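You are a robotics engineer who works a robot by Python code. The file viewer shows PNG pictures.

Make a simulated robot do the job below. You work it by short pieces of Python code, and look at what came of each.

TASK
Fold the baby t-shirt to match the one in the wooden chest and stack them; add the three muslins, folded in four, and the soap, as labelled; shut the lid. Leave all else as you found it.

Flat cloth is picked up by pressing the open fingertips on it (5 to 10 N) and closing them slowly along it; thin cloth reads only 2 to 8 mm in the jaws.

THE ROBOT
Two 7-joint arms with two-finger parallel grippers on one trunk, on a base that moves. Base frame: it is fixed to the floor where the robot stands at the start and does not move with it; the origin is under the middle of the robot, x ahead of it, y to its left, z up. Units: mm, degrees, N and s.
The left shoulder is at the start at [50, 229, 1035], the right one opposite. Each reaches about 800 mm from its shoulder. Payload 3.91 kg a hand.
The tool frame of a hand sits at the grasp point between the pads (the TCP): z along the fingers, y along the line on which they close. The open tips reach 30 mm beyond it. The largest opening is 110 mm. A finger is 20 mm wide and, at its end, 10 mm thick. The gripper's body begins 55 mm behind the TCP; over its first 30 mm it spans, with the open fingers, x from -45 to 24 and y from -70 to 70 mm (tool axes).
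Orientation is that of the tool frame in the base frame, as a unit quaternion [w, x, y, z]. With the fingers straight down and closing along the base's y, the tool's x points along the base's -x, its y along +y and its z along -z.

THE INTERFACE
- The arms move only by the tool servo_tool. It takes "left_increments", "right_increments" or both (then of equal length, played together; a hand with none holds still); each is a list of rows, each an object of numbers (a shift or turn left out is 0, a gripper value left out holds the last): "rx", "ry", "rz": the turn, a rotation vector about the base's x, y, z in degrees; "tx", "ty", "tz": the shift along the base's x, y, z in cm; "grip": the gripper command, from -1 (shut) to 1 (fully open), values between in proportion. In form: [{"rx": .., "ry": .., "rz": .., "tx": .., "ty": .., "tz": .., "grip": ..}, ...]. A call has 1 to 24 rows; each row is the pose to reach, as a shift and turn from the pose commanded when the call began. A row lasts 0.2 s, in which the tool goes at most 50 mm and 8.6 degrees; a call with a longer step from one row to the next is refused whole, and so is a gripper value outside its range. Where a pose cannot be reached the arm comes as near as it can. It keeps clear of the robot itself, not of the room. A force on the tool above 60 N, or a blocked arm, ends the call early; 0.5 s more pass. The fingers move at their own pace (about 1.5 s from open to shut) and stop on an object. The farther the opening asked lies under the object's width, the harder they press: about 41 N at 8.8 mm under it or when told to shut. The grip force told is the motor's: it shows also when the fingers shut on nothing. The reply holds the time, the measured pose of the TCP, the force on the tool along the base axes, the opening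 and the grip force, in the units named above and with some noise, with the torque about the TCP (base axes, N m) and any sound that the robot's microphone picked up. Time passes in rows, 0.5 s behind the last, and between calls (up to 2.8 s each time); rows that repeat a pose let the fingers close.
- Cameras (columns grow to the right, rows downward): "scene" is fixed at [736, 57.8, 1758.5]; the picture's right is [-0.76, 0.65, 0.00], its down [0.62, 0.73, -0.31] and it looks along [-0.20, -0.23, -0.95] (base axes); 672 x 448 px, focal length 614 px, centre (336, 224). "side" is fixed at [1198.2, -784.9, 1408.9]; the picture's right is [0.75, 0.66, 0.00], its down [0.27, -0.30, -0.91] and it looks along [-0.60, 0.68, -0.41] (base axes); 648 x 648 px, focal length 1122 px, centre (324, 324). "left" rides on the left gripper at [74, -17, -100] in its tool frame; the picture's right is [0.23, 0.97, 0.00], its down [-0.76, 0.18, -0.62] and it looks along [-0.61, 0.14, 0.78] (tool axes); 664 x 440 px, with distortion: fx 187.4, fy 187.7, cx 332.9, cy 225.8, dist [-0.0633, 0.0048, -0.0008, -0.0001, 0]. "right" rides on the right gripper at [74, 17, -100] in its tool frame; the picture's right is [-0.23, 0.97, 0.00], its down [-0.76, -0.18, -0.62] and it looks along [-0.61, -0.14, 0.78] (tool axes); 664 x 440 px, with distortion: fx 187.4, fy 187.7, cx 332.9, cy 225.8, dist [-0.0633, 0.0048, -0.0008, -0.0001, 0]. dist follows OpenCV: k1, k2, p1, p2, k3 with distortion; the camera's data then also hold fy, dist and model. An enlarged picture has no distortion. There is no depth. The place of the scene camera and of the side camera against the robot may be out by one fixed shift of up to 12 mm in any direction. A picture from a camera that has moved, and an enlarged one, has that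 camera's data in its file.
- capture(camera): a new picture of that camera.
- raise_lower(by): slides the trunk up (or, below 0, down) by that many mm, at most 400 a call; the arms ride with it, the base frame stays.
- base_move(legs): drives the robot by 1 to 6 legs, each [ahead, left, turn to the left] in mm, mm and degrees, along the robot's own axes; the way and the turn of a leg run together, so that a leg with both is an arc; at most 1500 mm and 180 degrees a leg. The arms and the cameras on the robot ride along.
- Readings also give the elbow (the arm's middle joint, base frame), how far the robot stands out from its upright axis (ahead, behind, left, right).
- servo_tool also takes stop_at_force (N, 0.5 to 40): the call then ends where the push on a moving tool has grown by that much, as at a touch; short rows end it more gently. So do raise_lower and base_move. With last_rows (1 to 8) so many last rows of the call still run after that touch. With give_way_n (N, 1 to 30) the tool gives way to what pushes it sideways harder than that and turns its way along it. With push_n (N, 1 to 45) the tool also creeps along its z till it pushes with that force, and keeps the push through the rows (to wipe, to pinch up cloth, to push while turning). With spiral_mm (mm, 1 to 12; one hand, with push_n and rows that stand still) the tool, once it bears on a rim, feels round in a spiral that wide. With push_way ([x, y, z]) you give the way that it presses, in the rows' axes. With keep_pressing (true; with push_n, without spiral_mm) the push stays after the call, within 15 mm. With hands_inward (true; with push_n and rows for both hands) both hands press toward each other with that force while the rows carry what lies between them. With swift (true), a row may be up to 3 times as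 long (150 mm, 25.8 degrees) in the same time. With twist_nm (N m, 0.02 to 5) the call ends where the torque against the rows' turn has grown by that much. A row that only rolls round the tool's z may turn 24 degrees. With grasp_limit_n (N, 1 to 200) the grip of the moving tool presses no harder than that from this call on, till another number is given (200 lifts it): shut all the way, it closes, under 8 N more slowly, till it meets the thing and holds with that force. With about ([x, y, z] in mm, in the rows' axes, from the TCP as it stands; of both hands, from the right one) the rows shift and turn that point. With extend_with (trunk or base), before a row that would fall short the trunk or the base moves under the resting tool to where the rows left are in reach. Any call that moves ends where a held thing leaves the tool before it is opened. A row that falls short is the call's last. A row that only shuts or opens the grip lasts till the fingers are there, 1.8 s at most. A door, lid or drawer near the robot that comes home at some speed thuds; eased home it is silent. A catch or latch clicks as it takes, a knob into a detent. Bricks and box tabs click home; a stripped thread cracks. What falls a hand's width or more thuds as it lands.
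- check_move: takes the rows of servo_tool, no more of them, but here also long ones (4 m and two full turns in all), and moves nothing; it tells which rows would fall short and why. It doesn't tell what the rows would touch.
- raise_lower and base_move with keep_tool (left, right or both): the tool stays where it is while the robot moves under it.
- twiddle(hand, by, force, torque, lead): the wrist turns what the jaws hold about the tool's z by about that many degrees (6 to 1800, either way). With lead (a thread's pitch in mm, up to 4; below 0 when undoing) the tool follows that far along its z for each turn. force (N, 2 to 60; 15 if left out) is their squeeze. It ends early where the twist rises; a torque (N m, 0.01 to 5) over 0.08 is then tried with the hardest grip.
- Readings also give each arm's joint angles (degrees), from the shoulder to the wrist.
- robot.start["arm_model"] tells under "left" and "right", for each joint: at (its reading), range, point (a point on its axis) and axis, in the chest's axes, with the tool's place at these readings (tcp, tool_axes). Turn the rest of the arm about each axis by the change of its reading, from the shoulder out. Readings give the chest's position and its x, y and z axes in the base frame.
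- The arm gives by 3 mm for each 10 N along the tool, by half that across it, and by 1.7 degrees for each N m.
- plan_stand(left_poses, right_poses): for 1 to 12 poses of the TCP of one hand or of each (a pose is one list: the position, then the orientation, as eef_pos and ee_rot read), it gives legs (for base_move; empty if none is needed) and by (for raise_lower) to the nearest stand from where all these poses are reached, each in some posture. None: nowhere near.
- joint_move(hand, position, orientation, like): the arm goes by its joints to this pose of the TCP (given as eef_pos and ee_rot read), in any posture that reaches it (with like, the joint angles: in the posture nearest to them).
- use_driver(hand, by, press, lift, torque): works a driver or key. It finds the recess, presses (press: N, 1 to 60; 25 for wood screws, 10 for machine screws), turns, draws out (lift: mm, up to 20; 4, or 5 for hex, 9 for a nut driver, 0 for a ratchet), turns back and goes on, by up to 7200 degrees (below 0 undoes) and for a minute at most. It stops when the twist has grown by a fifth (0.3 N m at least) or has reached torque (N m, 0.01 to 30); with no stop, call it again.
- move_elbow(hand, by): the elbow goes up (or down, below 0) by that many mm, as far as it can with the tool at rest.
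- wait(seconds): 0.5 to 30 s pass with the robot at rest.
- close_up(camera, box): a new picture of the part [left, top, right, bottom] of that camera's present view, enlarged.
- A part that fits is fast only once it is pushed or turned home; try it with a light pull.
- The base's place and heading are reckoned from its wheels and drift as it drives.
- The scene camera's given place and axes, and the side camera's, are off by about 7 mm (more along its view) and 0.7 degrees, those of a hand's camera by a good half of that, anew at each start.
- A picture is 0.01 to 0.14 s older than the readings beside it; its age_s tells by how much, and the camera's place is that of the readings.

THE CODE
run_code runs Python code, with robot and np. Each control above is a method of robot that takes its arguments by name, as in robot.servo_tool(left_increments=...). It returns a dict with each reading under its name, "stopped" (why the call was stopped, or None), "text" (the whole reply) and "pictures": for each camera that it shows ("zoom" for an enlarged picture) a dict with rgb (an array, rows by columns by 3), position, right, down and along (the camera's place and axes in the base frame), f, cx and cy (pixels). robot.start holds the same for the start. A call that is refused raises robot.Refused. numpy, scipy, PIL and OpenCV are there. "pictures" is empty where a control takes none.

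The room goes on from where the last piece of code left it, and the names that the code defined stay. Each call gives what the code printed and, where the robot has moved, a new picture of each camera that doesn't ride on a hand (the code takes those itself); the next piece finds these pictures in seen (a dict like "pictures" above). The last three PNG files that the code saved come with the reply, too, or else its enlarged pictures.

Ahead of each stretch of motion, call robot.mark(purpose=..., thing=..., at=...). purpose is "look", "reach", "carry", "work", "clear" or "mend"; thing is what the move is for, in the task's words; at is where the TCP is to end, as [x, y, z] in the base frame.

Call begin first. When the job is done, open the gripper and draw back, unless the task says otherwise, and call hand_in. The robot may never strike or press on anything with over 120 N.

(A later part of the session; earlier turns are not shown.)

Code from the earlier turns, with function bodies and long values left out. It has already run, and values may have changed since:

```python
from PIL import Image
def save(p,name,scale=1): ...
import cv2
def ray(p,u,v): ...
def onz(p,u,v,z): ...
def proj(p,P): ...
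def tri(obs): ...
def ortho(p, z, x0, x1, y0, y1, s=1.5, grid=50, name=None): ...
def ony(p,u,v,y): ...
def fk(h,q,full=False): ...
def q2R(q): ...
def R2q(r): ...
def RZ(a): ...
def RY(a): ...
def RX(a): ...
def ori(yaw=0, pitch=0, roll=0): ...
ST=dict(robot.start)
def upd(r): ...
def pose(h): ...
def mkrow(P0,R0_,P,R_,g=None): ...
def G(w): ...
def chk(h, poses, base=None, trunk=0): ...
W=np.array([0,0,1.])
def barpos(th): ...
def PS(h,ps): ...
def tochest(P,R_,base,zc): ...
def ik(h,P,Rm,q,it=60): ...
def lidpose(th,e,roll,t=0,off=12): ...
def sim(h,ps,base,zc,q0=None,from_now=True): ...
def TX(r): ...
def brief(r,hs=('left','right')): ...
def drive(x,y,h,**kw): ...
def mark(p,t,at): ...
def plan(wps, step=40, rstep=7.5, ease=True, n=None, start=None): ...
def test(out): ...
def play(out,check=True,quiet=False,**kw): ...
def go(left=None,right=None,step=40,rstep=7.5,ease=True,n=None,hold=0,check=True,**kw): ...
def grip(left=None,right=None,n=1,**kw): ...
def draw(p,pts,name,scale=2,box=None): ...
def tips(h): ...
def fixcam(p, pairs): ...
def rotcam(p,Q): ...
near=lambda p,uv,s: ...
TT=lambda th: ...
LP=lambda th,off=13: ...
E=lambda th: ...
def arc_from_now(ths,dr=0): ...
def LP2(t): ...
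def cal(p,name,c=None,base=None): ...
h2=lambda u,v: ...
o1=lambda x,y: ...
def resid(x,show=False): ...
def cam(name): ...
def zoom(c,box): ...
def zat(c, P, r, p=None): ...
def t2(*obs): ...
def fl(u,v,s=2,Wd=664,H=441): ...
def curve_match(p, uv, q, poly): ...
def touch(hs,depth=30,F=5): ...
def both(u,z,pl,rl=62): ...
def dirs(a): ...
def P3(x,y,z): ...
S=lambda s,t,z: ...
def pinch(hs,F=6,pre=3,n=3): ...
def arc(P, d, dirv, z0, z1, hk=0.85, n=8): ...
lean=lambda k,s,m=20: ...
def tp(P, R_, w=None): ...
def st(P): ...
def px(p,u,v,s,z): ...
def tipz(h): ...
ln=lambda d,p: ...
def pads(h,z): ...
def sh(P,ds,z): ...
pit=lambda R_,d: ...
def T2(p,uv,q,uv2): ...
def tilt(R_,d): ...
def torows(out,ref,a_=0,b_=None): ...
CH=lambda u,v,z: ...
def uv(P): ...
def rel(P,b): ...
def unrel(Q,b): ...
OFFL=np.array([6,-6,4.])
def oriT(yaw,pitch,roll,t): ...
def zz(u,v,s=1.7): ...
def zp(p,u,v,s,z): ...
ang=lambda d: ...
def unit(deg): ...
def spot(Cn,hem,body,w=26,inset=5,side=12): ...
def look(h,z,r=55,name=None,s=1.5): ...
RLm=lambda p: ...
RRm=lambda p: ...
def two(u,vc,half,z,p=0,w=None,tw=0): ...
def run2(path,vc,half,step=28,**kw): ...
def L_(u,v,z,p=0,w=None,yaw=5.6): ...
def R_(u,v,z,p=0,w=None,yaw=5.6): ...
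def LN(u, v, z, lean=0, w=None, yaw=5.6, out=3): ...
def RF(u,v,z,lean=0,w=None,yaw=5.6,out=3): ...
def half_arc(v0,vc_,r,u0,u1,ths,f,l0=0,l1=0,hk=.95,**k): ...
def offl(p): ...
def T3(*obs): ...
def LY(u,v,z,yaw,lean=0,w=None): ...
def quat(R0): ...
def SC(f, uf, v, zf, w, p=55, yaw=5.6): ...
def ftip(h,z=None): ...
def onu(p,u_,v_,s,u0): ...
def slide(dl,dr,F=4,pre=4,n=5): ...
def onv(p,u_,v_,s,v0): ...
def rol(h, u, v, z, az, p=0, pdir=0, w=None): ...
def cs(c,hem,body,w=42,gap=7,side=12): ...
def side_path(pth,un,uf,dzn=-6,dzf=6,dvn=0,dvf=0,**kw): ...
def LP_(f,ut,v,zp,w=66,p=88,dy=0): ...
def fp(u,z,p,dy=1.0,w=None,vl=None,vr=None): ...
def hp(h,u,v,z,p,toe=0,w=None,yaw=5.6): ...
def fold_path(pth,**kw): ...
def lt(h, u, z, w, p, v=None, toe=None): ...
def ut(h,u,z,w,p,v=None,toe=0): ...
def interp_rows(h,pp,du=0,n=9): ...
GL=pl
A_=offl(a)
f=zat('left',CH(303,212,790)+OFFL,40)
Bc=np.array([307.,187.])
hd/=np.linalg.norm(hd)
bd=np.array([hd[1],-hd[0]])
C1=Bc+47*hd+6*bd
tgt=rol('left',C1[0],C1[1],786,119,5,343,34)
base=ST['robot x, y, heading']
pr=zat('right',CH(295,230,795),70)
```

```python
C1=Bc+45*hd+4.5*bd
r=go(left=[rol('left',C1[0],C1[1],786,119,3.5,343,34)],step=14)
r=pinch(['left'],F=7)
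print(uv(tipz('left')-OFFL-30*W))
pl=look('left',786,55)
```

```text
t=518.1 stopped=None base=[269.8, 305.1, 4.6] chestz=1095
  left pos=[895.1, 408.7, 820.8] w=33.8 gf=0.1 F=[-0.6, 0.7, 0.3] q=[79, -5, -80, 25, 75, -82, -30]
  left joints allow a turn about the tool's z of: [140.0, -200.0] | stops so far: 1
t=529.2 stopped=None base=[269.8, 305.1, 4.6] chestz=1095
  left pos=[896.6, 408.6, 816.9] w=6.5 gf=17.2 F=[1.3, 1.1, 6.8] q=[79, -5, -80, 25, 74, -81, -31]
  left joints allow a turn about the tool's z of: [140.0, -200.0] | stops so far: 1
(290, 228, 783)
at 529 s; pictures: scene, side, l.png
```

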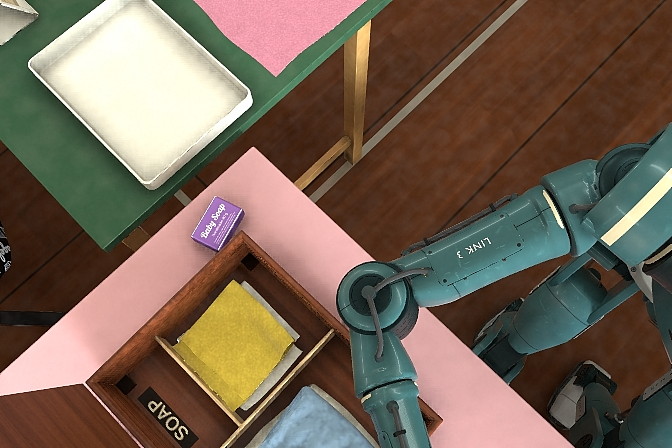

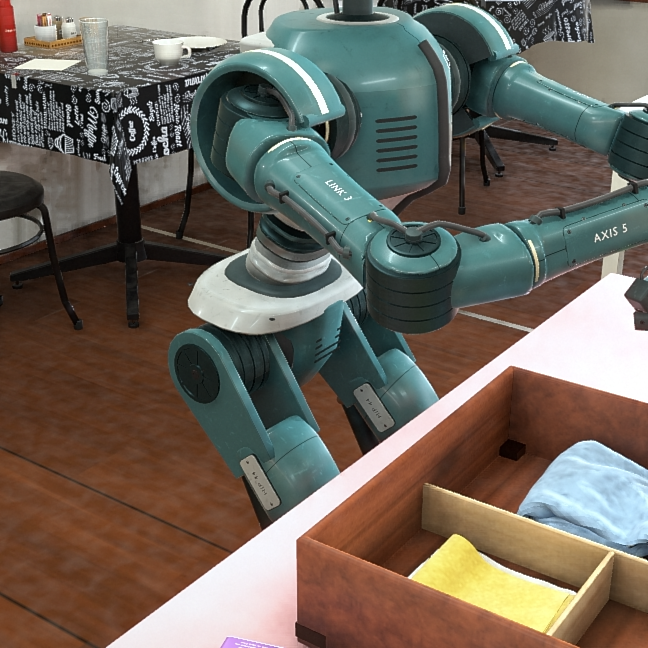

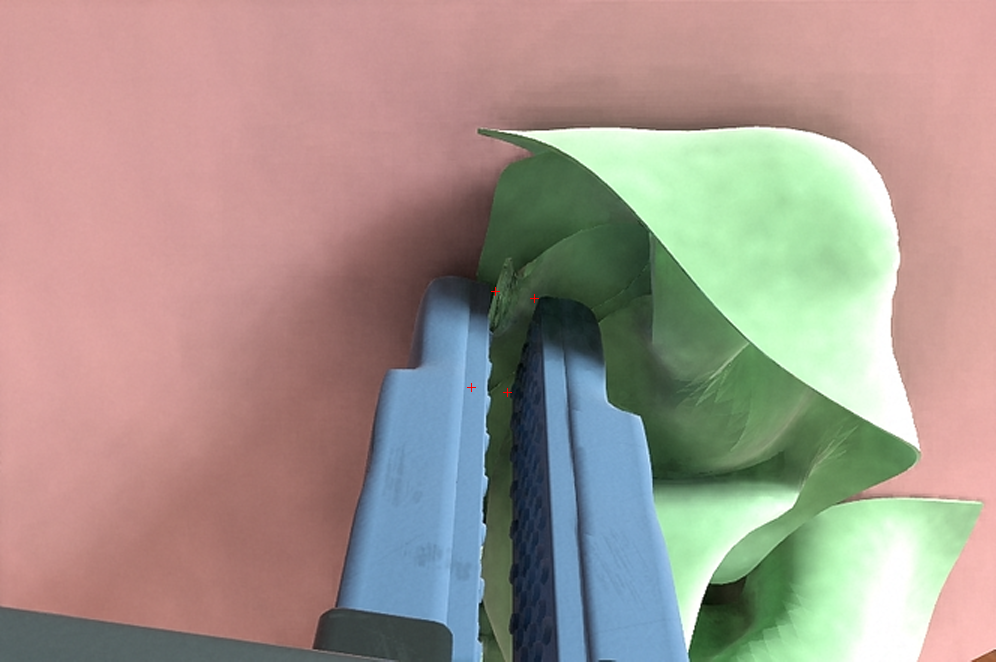

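```python
g=zat('left',tipz('left')-30*W+8*W,18);save(g,'g.png',1.5)
im=np.asarray(Image.open('g.png')).astype(float);im=255*(im/255)**0.6;Image.fromarray(im.astype('uint8')).save('g.png')
save(cam('left'),'l.png',1.5)
pr=zat('right',CH(310,200,795),110);save(pr,'r.png',1.5)
print(r['text'][:1500])
```

```text
clock: 529.2
left_eef_pos: [896.6, 408.6, 816.9]
left_ee_rot: [0.034, 0.466, 0.884, 0.013]
left_wrist_force: [1.3, 1.1, 6.8]
left_mean force: [0.68, 0.75, 6.77]
left_moment: [-0.02, -0.11, -0.02]
left_width: 6.5
left_gripper_force: 17.2
left_joint angles: [78.9, -5.1, -79.9, 24.7, 74.2, -80.7, -30.8]
left_elbow: [605.1, 517.9, 1039.1]
right_eef_pos: [803.6, 255.5, 884.3]
right_ee_rot: [-0.076, 0.733, -0.673, 0.07]
right_wrist_force: [0.0, -1.0, 0.0]
right_mean force: [0.05, -1.05, 0.01]
right_moment: [0.13, -0.04, 0.01]
right_width: 37.8
right_gripper_force: 0.0
right_joint angles: [75.2, 25.7, -73.9, 89.9, 66.1, -93.4, -30.1]
right_elbow: [626.1, -11.0, 1026.9]
left joints allow a turn about the tool's z of: [140.0, -200.0]
trunk travel left (down, up): [-313.0, 190.0]
robot x, y, heading: [269.8, 305.1, 4.6]
stands out: [690.0, 300.0, 300.0, 420.0]
chest position: [268.6, 306.4, 1094.8]
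chest axes: [[0.9965, 0.084, 0.0007], [-0.084, 0.9965, 0.0], [-0.0007, -0.0001, 1.0]]
stops so far: 1
at 529 s; pictures: g.png, l.png, r.png
```

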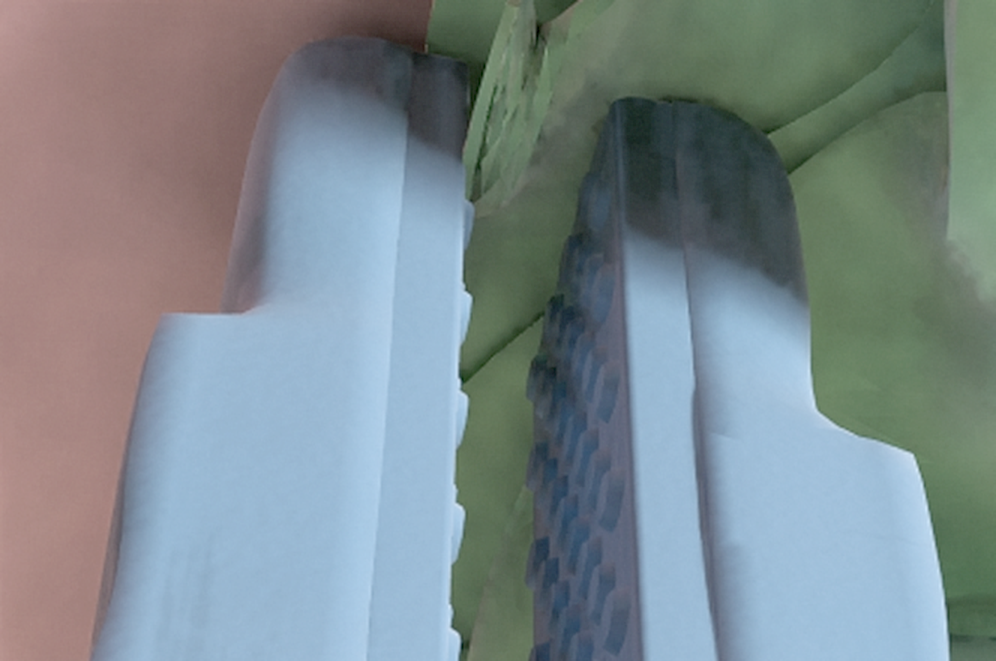

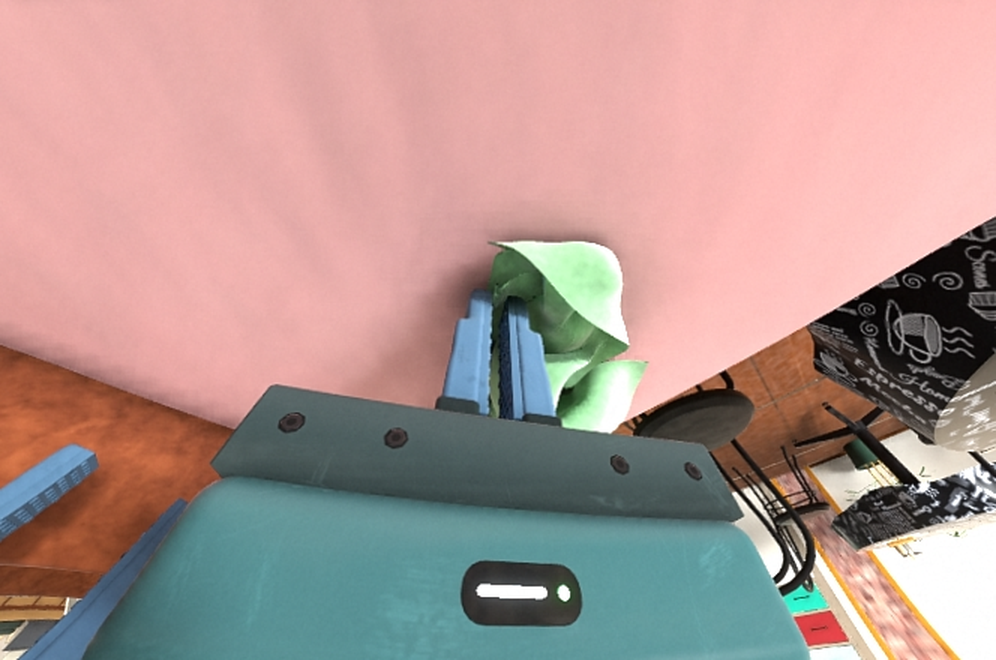

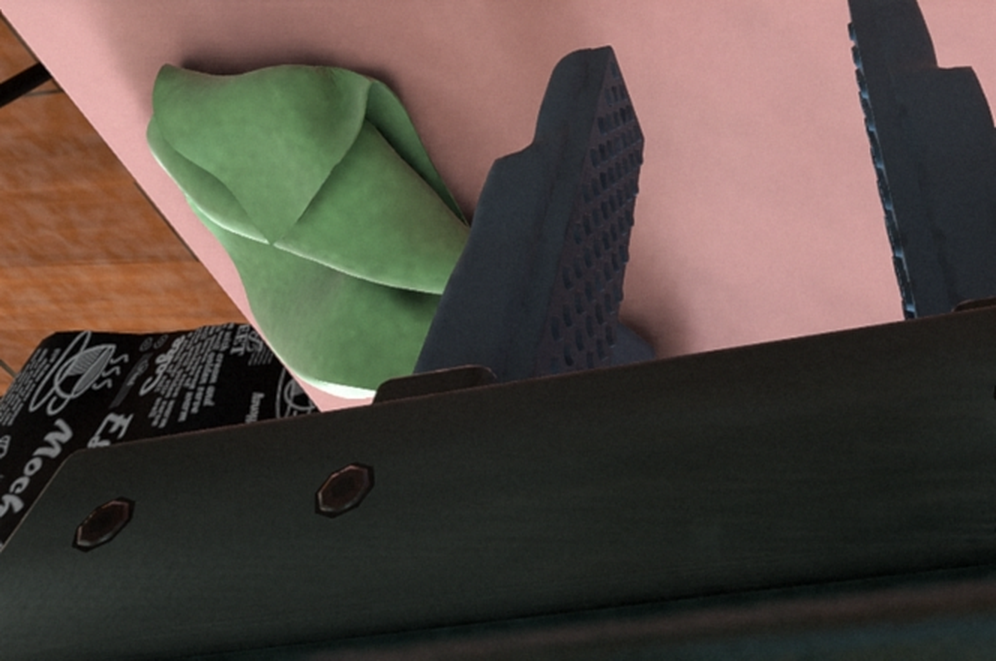

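```python
V0=pl
mark('mend','green muslin',rol('left',275,245,835,122,3,343)[0])
r=go(left=[rol('left',C1[0],C1[1],797,119,3.5,343,14),rol('left',284,234,818,120,3,343,30),rol('left',272,244,836,124,3,343,34)],step=14)
V1=zat('left',CH(295,245,795)+OFFL,62);save(V1,'l.png',1.5)
pr=zat('right',CH(300,230,795),80);save(pr,'r.png',1.5)
```

```text
t=530.8 stopped=None base=[269.8, 305.1, 4.6] chestz=1095
  left pos=[876.6, 422.9, 866.5] w=33.6 gf=0.1 F=[-0.4, 0.0, 0.4] q=[81, 5, -77, 44, 75, -89, -17]
  left joints allow a turn about the tool's z of: [150.0, -190.0] | stops so far: 1
at 531 s; pictures: scene, side, l.png, r.png
```

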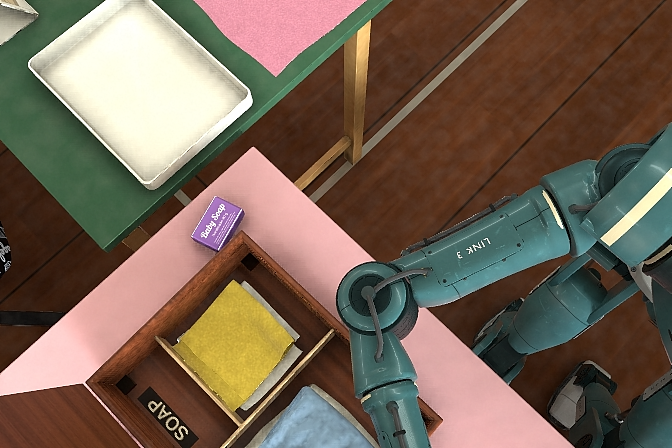

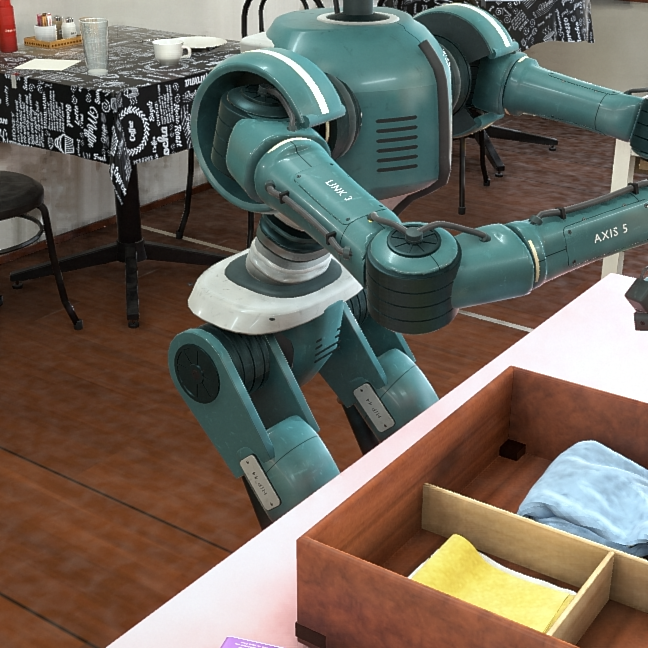

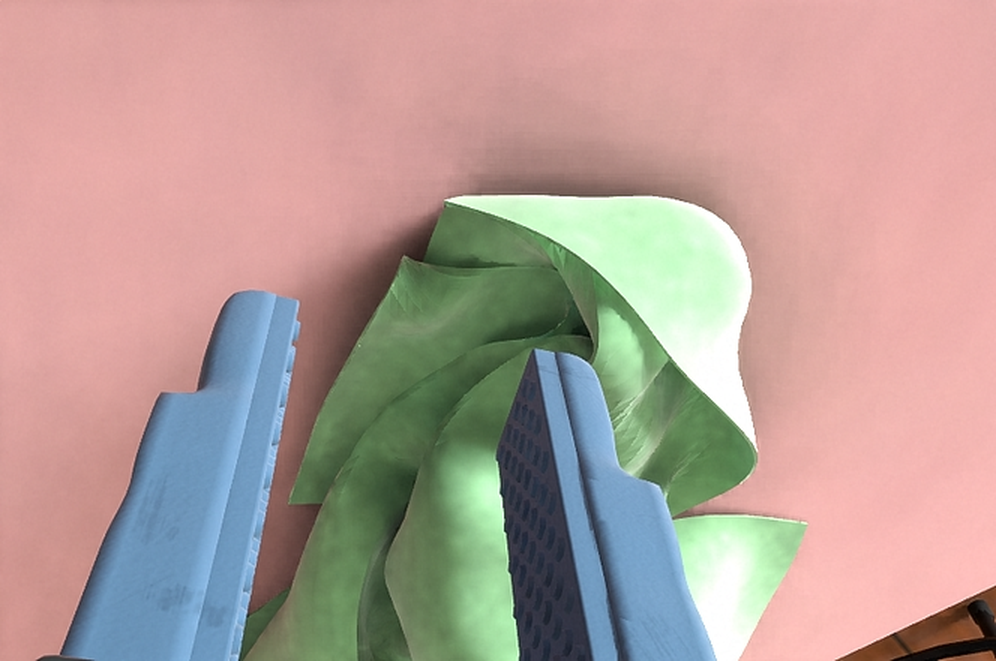

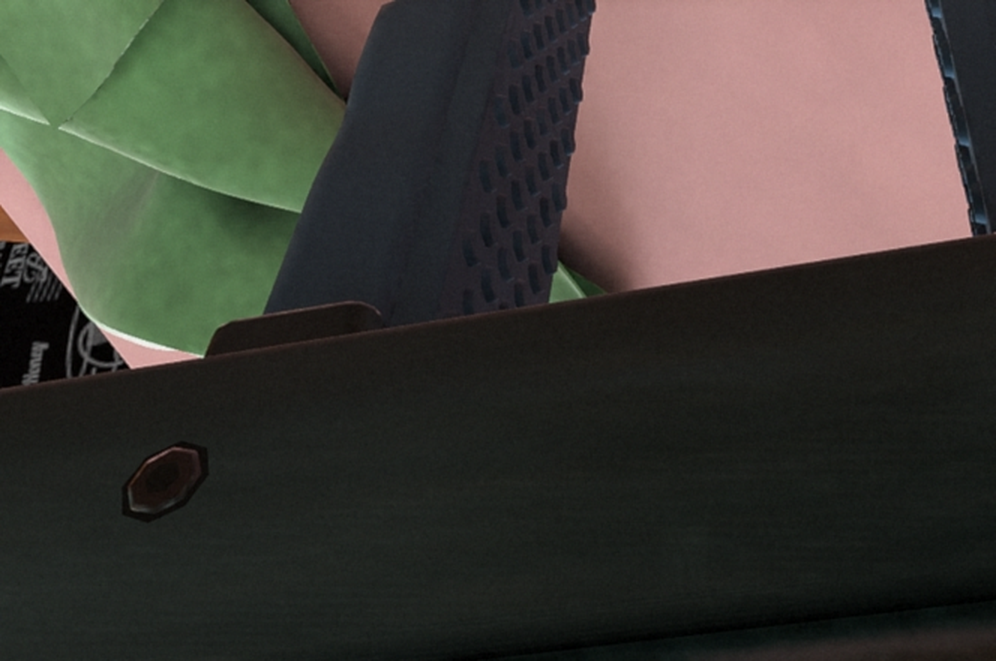

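```python
Q=offl(V1)
for q in [(445,200),(520,195),(640,196),(700,205),(425,258),(405,257),(290,502),(806,522)]: print(q,[uv(px(Q,*q,1.5,z_))[:2] for z_ in (781,787,793)])
for q in [(490,214),(540,235),(580,260),(620,295),(680,372),(755,455)]: print(q,[uv(px(Q,*q,1.5,z_))[:2] for z_ in (790,800,810,820)])
print(uv(Q['position']))
h_=zat('left',CH(282,262,792)+OFFL,28);save(h_,'h.png',1.5)
```

```text
(445, 200) [(272, 255), (270, 257), (268, 258)]
(520, 195) [(281, 266), (278, 267), (276, 268)]
(640, 196) [(297, 282), (294, 283), (290, 284)]
(700, 205) [(306, 289), (302, 290), (299, 290)]
(425, 258) [(278, 244), (276, 246), (273, 248)]
(405, 257) [(275, 242), (273, 244), (271, 246)]
(290, 502) [(303, 178), (300, 183), (296, 187)]
(806, 522) [(395, 264), (388, 265), (382, 267)]
(490, 214) [(276, 262), (272, 264), (268, 267), (264, 269)]
(540, 235) [(286, 266), (281, 268), (276, 270), (272, 272)]
(580, 260) [(295, 268), (289, 270), (284, 272), (279, 274)]
(620, 295) [(306, 269), (300, 271), (294, 273), (288, 275)]
(680, 372) [(329, 268), (322, 270), (314, 272), (307, 274)]
(755, 455) [(359, 268), (350, 270), (340, 272), (331, 274)]
(209, 301, 953)
at 531 s; pictures: h.png
```

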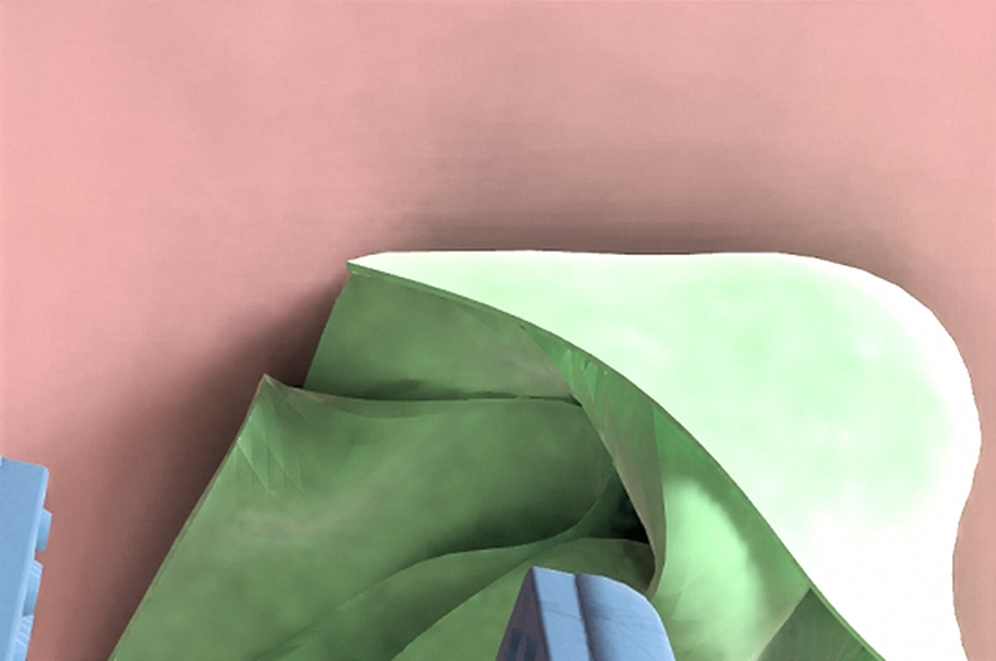

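```python
tg=rol('left',252,266,815,186,45,6,30)
mark('reach','green muslin',rol('left',290,268,795,186,45,6)[0])
out=plan({'left':[rol('left',258,256,835,155,22,0,30),tg]},30)
print(test(out))
r=play(out)
V2=zat('left',CH(295,262,798)+OFFL,45);save(V2,'l.png',1.5)
print(uv(V2['position']-OFFL))
```

```text
every row is in reach
t=533.5 stopped=None base=[269.8, 305.1, 4.6] chestz=1093
  left pos=[835.2, 437.8, 839.9] w=29.4 gf=0.0 F=[-0.7, 0.1, 0.2] q=[67, 25, -82, 96, 25, -80, 80]
  left joints allow a turn about the tool's z of: [290.0, -140.0] | stops so far: 1
(111, 236, 848)
at 533 s; pictures: scene, side, l.png
```

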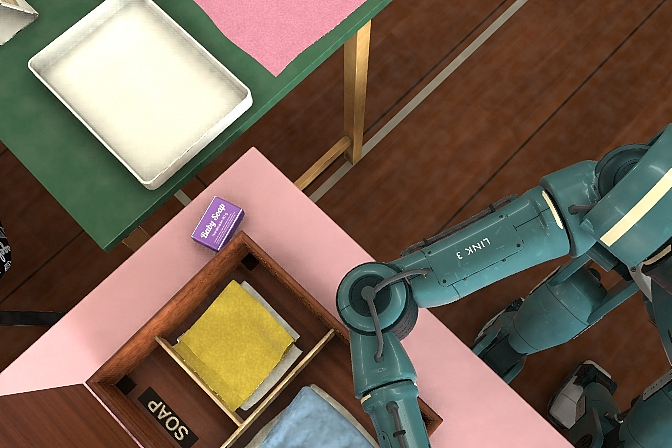

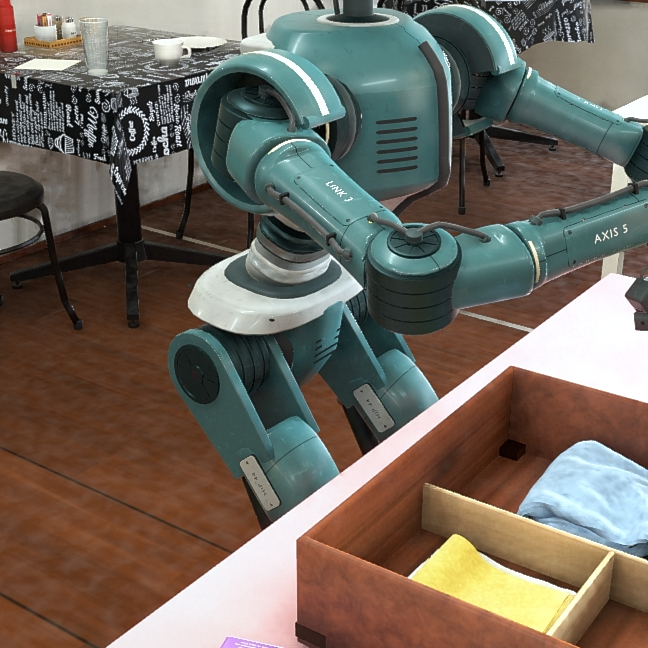

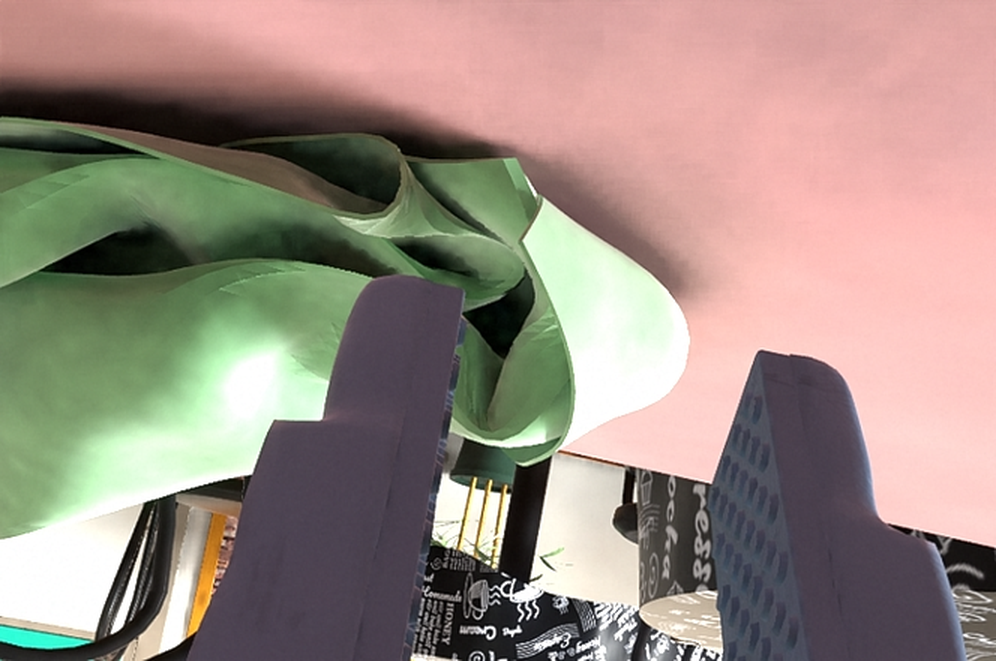

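```python
V3=zat('left',CH(280,260,795)+OFFL,24)
Image.fromarray(np.asarray(V3['rgb']).astype('uint8')[::-1,::-1]).resize((996,660),Image.LANCZOS).save('l.png')
print(V3['rgb'].shape)
H_=offl(h_);Q2=offl(V2)
print('A',T3((H_,347,263,1.5),(Q2,523,243,1.5)))
print('A?',T3((H_,347,263,1.5),(Q2,541,197,1.5)))
print('p2',T3((H_,352,275,1.5),(Q2,515,160,1.5)))
print('p1',T3((H_,264,375,1.5),(Q2,400,152,1.5)),T3((H_,264,375,1.5),(Q2,385,215,1.5)))
cand=np.array([(523,243),(530,262),(540,282),(552,305),(562,330),(570,360),(573,390),(571,415),(565,438),(553,455),(535,464),(518,463)],float)
cand=np.array([cand[i]*(1-s)+cand[i+1]*s for i in range(len(cand)-1) for s in np.linspace(0,1,6)])
for q in [(430,288),(520,320),(600,358),(660,410),(740,495),(812,588)]:
    best=sorted(((T3((H_,*q,1.5),(Q2,*s,1.5))) for s in cand),key=lambda t:np.max(np.abs(t[1])))[0]
    print(q,np.round(best[0]),best[1])
```

```text
(441, 664, 3)
A ((np.float64(267.7), np.float64(258.1), np.float64(793.1)), [0.0, 0.0])
A? ((np.float64(269.3), np.float64(258.0), np.float64(787.0)), [1.5, 1.5])
p2 ((np.float64(272.8), np.float64(255.3), np.float64(781.5)), [0.7, 0.7])
p1 ((np.float64(274.2), np.float64(242.4), np.float64(783.4)), [0.2, 0.2]) ((np.float64(271.5), np.float64(243.5), np.float64(791.7)), [1.9, 1.9])
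(430, 288) [272. 263. 797.] [0.0, 0.0]
(520, 320) [278. 267. 802.] [0.0, 0.0]
(600, 358) [286. 270. 801.] [0.2, 0.2]
(660, 410) [298. 269. 792.] [0.0, 0.0]
(740, 495) [321. 266. 774.] [0.0, 0.0]
(812, 588) [310. 272. 810.] [0.0, 0.0]
at 533 s; pictures: l.png
```

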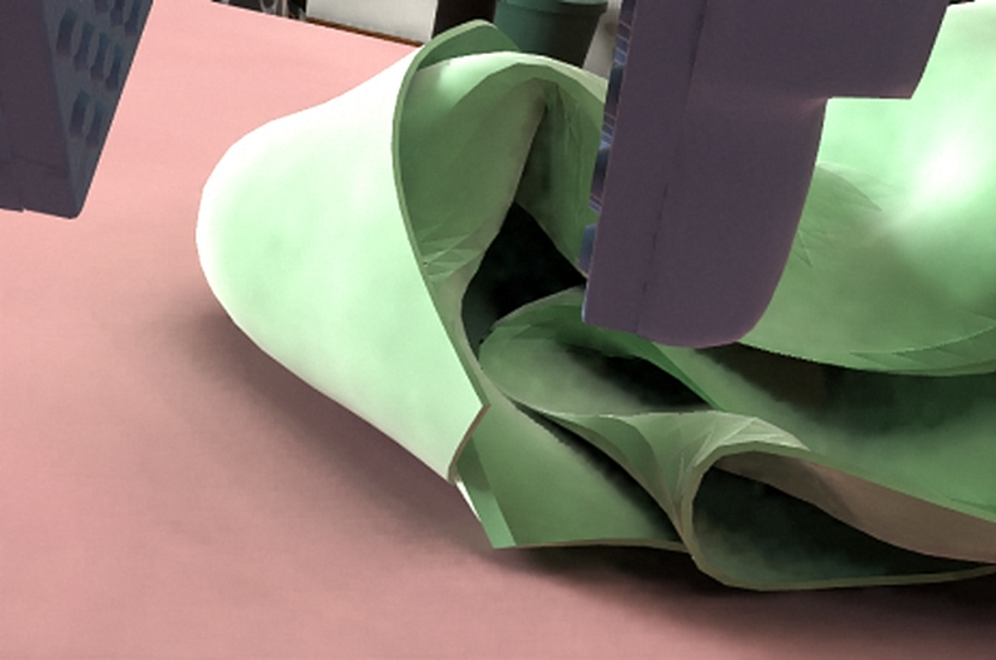

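```python
Q3=offl(V3)
f3=lambda x,y:(995-x,(659-y)*441*1.5/660)
print('crease',T3((H_,575,370,1.5),(Q3,*f3(437,266),1.5)))
AZ=208;PT=36
tz=np.r_[np.sin(np.radians(PT))*np.array([np.cos(np.radians(AZ-180)),np.sin(np.radians(AZ-180))]),-np.cos(np.radians(PT))]
nn=np.array([np.cos(np.radians(AZ-90)),np.sin(np.radians(AZ-90)),0])
HA=np.array([276.5,265.5,800.])
def gA(bite,n_=0,w=None,s=0):
    ed=np.cross(nn,tz);ed=ed if ed[2]>0 else -ed
    p=HA+bite*tz+n_*nn+s*ed
    return rol('left',p[0],p[1],p[2],AZ,PT,AZ-180,w)
r=go(left=[gA(-16,1,16),gA(-5,1,16)],step=10)
def flipv(c,P,r_,name):
    p=zat(c,P,r_);im=np.asarray(p['rgb']).astype('uint8');im=cv2.resize(im,None,fx=1.5,fy=1.5,interpolation=cv2.INTER_CUBIC)
    Image.fromarray(im[::-1,::-1]).save(name);return p
V4=flipv('left',CH(280,264,798)+OFFL,26,'l.png')
```

```text
crease ((np.float64(287.7), np.float64(266.4), np.float64(795.6)), [0.3, 0.3])
t=535.2 stopped=None base=[269.8, 305.1, 4.6] chestz=1093
  left pos=[863.9, 433.4, 832.6] w=15.5 gf=0.0 F=[-0.8, 0.5, 0.1] q=[68, 11, -76, 74, 31, -91, 87]
  left joints allow a turn about the tool's z of: [280.0, -130.0] | stops so far: 1
at 535 s; pictures: scene, side, l.png
```

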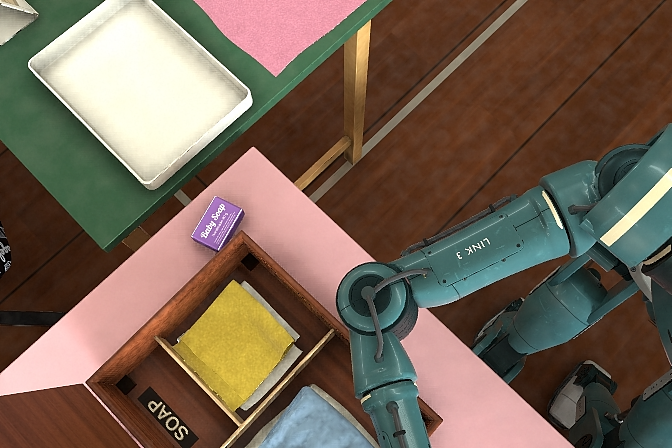

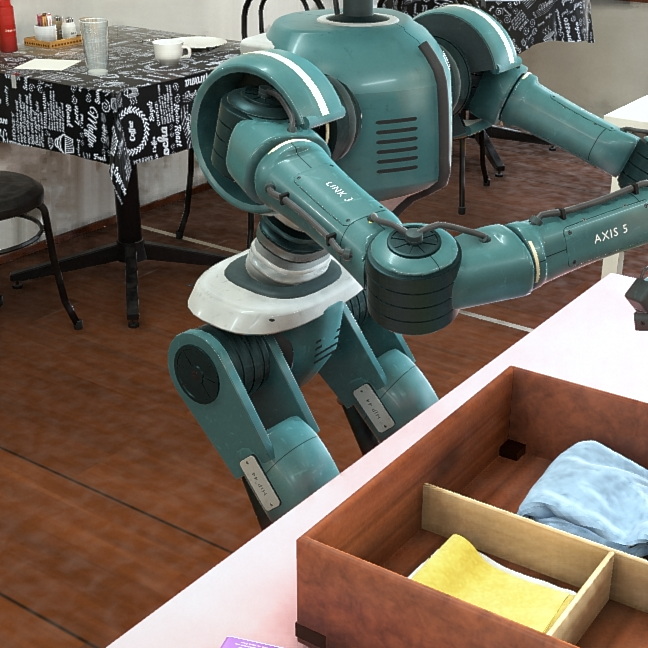

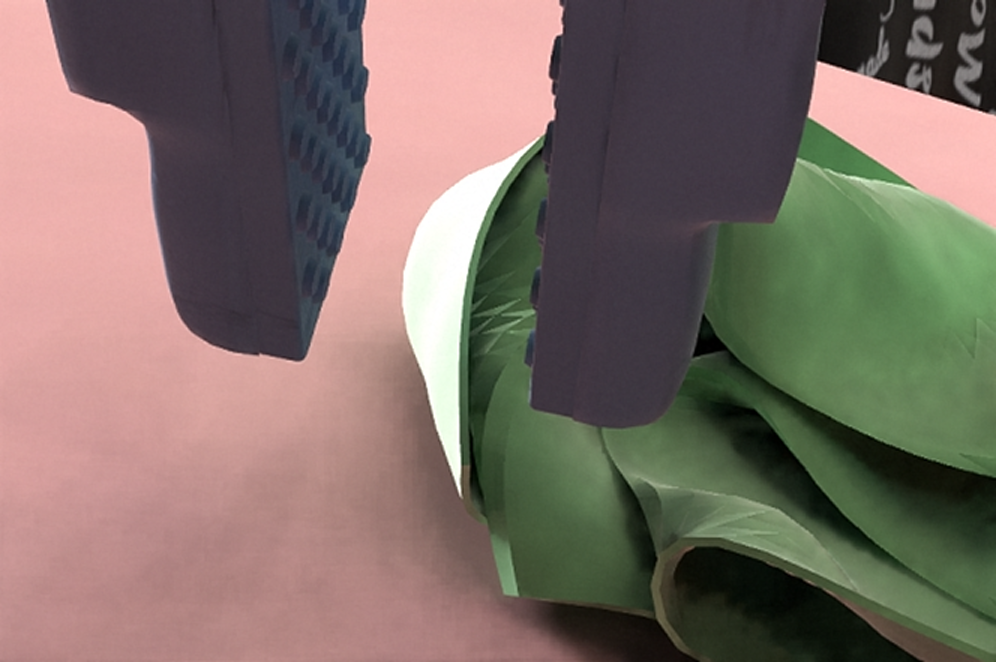

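```python
r=go(left=[gA(8.5,1.5,None)],step=7)
V5=flipv('left',CH(280,264,796)+OFFL,24,'l.png')
```

```text
t=536.2 stopped=None base=[269.8, 305.1, 4.6] chestz=1093
  left pos=[870.1, 438.9, 820.8] w=15.5 gf=0.0 F=[-0.4, 0.5, 0.5] q=[68, 12, -78, 72, 31, -88, 87]
  left joints allow a turn about the tool's z of: [280.0, -130.0] | stops so far: 1
at 536 s; pictures: scene, side, l.png
```

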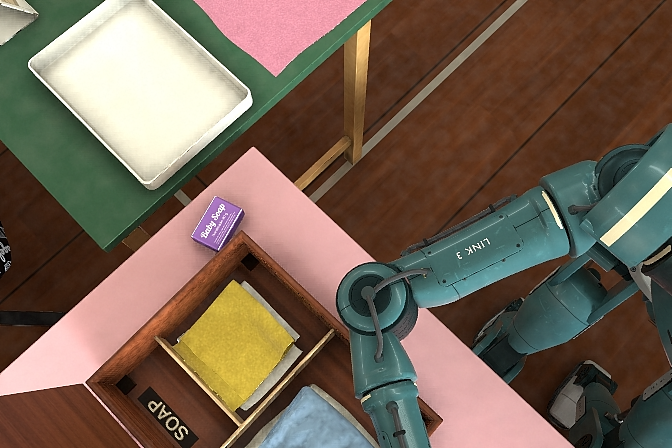

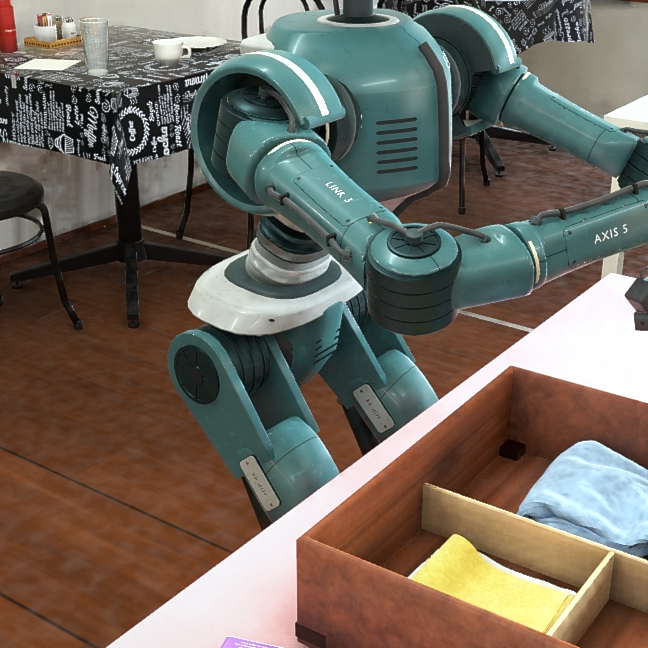

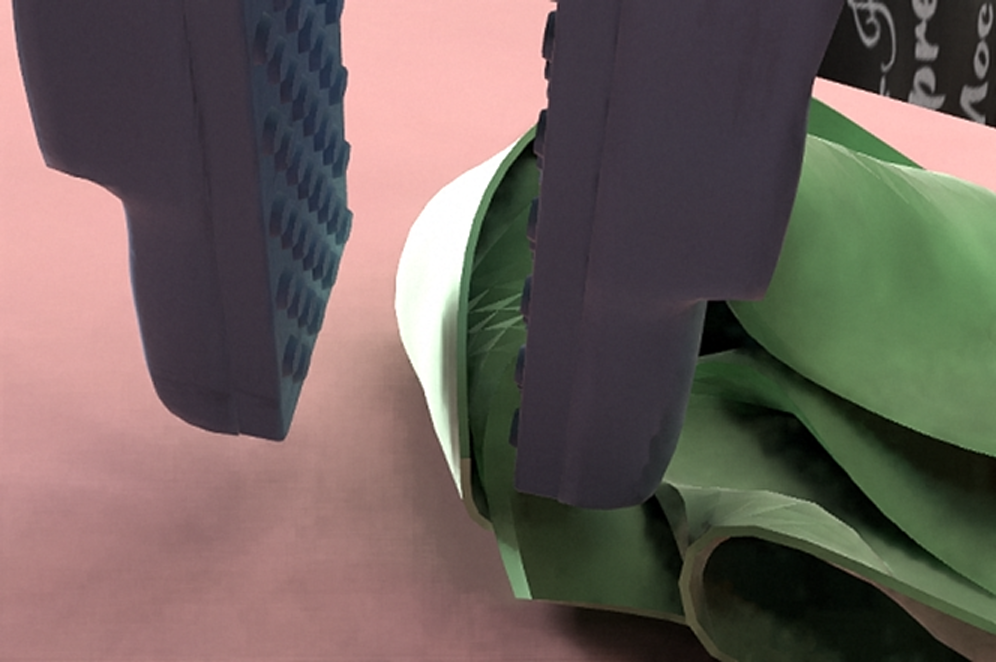

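```python
r=grip(left=0)
V6=flipv('left',CH(280,264,796)+OFFL,24,'a.png')
mark('carry','green muslin',rol('left',235,290,850,200,36,20)[0])
if ST['left_width']>0.5:
    r=go(left=[rol('left',270,274,815,206,36,26),rol('left',240,286,845,200,36,20)],step=18)
    V7=flipv('left',CH(290,255,805)+OFFL,80,'l.png')
    pr=zat('right',CH(320,220,795),130);save(pr,'r.png',1.5)
```

```text
t=537.0 stopped=None base=[269.8, 305.1, 4.6] chestz=1093
  left pos=[870.2, 439.0, 821.0] w=1.5 gf=41.4 F=[-0.1, 0.5, 0.6] q=[68, 12, -78, 72, 32, -88, 87]
  left joints allow a turn about the tool's z of: [280.0, -130.0] | stops so far: 1
t=538.4 stopped=None base=[269.8, 305.1, 4.6] chestz=1093
  left pos=[826.6, 453.6, 873.6] w=1.5 gf=40.7 F=[-0.7, 0.0, -0.2] q=[69, 22, -75, 92, 34, -95, 84]
  left joints allow a turn about the tool's z of: [280.0, -140.0] | stops so far: 1
at 538 s; pictures: scene, side, a.png, l.png, r.png
```

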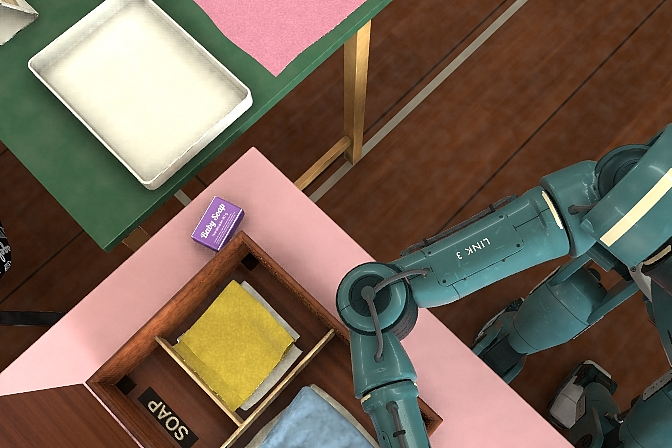

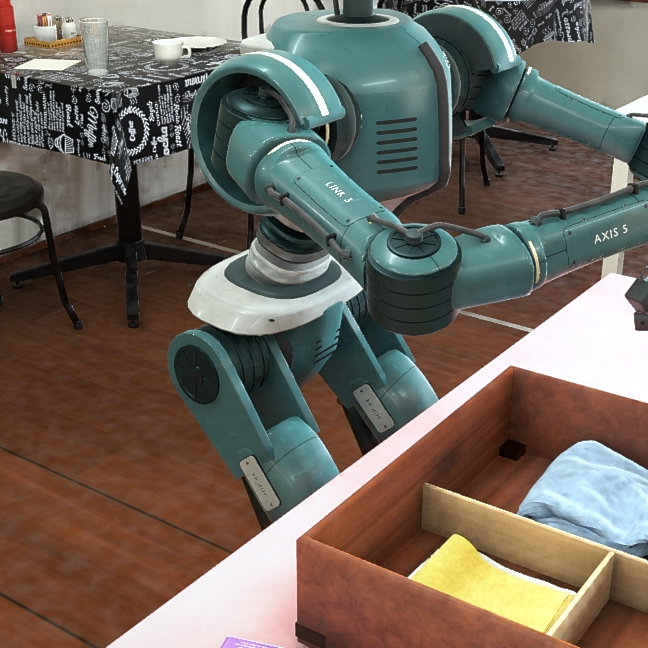

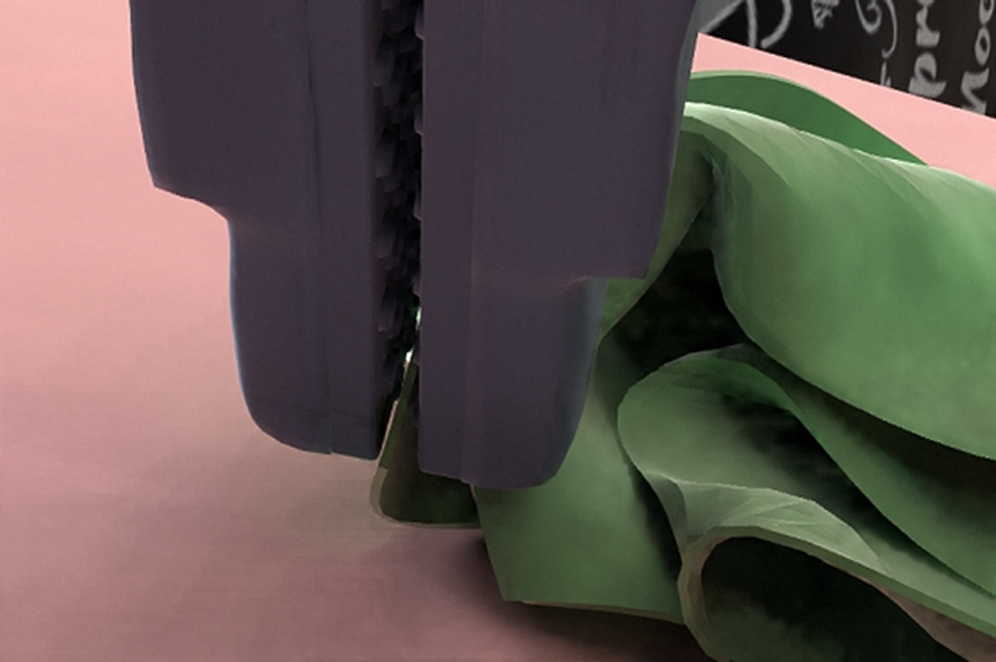

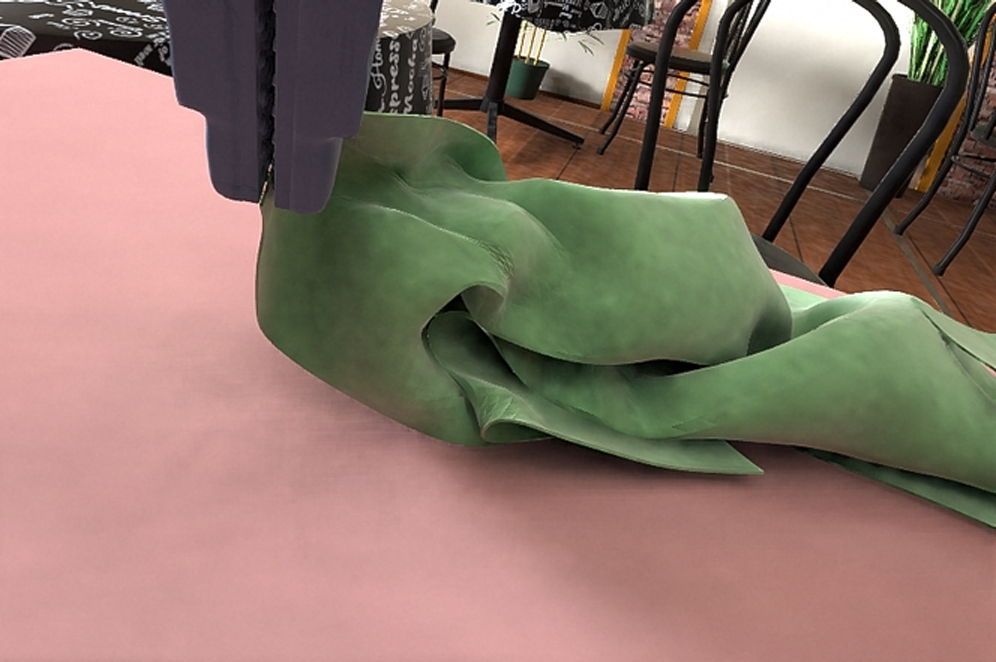

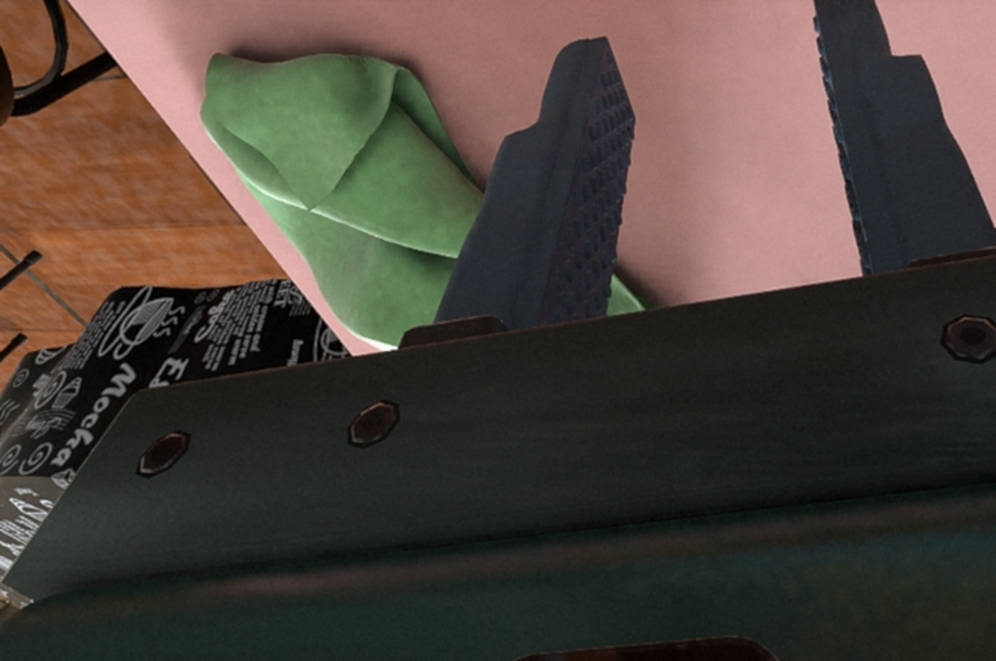

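```python
mark('carry','green muslin',rol('left',60,345,822,182,22,2)[0])
Lp=[rol('left',190,305,842,192,32,12),rol('left',120,327,830,186,26,6),rol('left',60,345,822,182,22,2)]
Rp=[rol('right',185,60,900,285,10,0,38),rol('right',170,-10,935,308,6,0,38),rol('right',151,-80,935,330,4,0,38)]
out=plan({'left':Lp,'right':Rp},24)
print(test(out))
r=play(out)
V7=flipv('left',CH(240,300,790)+OFFL,130,'l.png')
pr=zat('right',CH(220,280,795),200);save(pr,'r.png',1.5)
```

```text
every row is in reach
t=540.9 stopped=None base=[269.8, 305.1, 4.6] chestz=1093
  left pos=[647.0, 500.2, 854.1] w=1.5 gf=40.3 F=[-0.5, 0.4, 0.5] q=[61, 48, -73, 131, 51, -95, 79]
  right pos=[781.8, 93.9, 965.0] w=37.8 gf=0.0 F=[0.1, -0.9, -0.2] q=[83, 49, -70, 97, 84, -103, -105]
  left joints allow a turn about the tool's z of: [280.0, -110.0] | right joints allow a turn about the tool's z of: [280.0, -60.0] | stops so far: 1
at 541 s; pictures: scene, side, l.png, r.png
```

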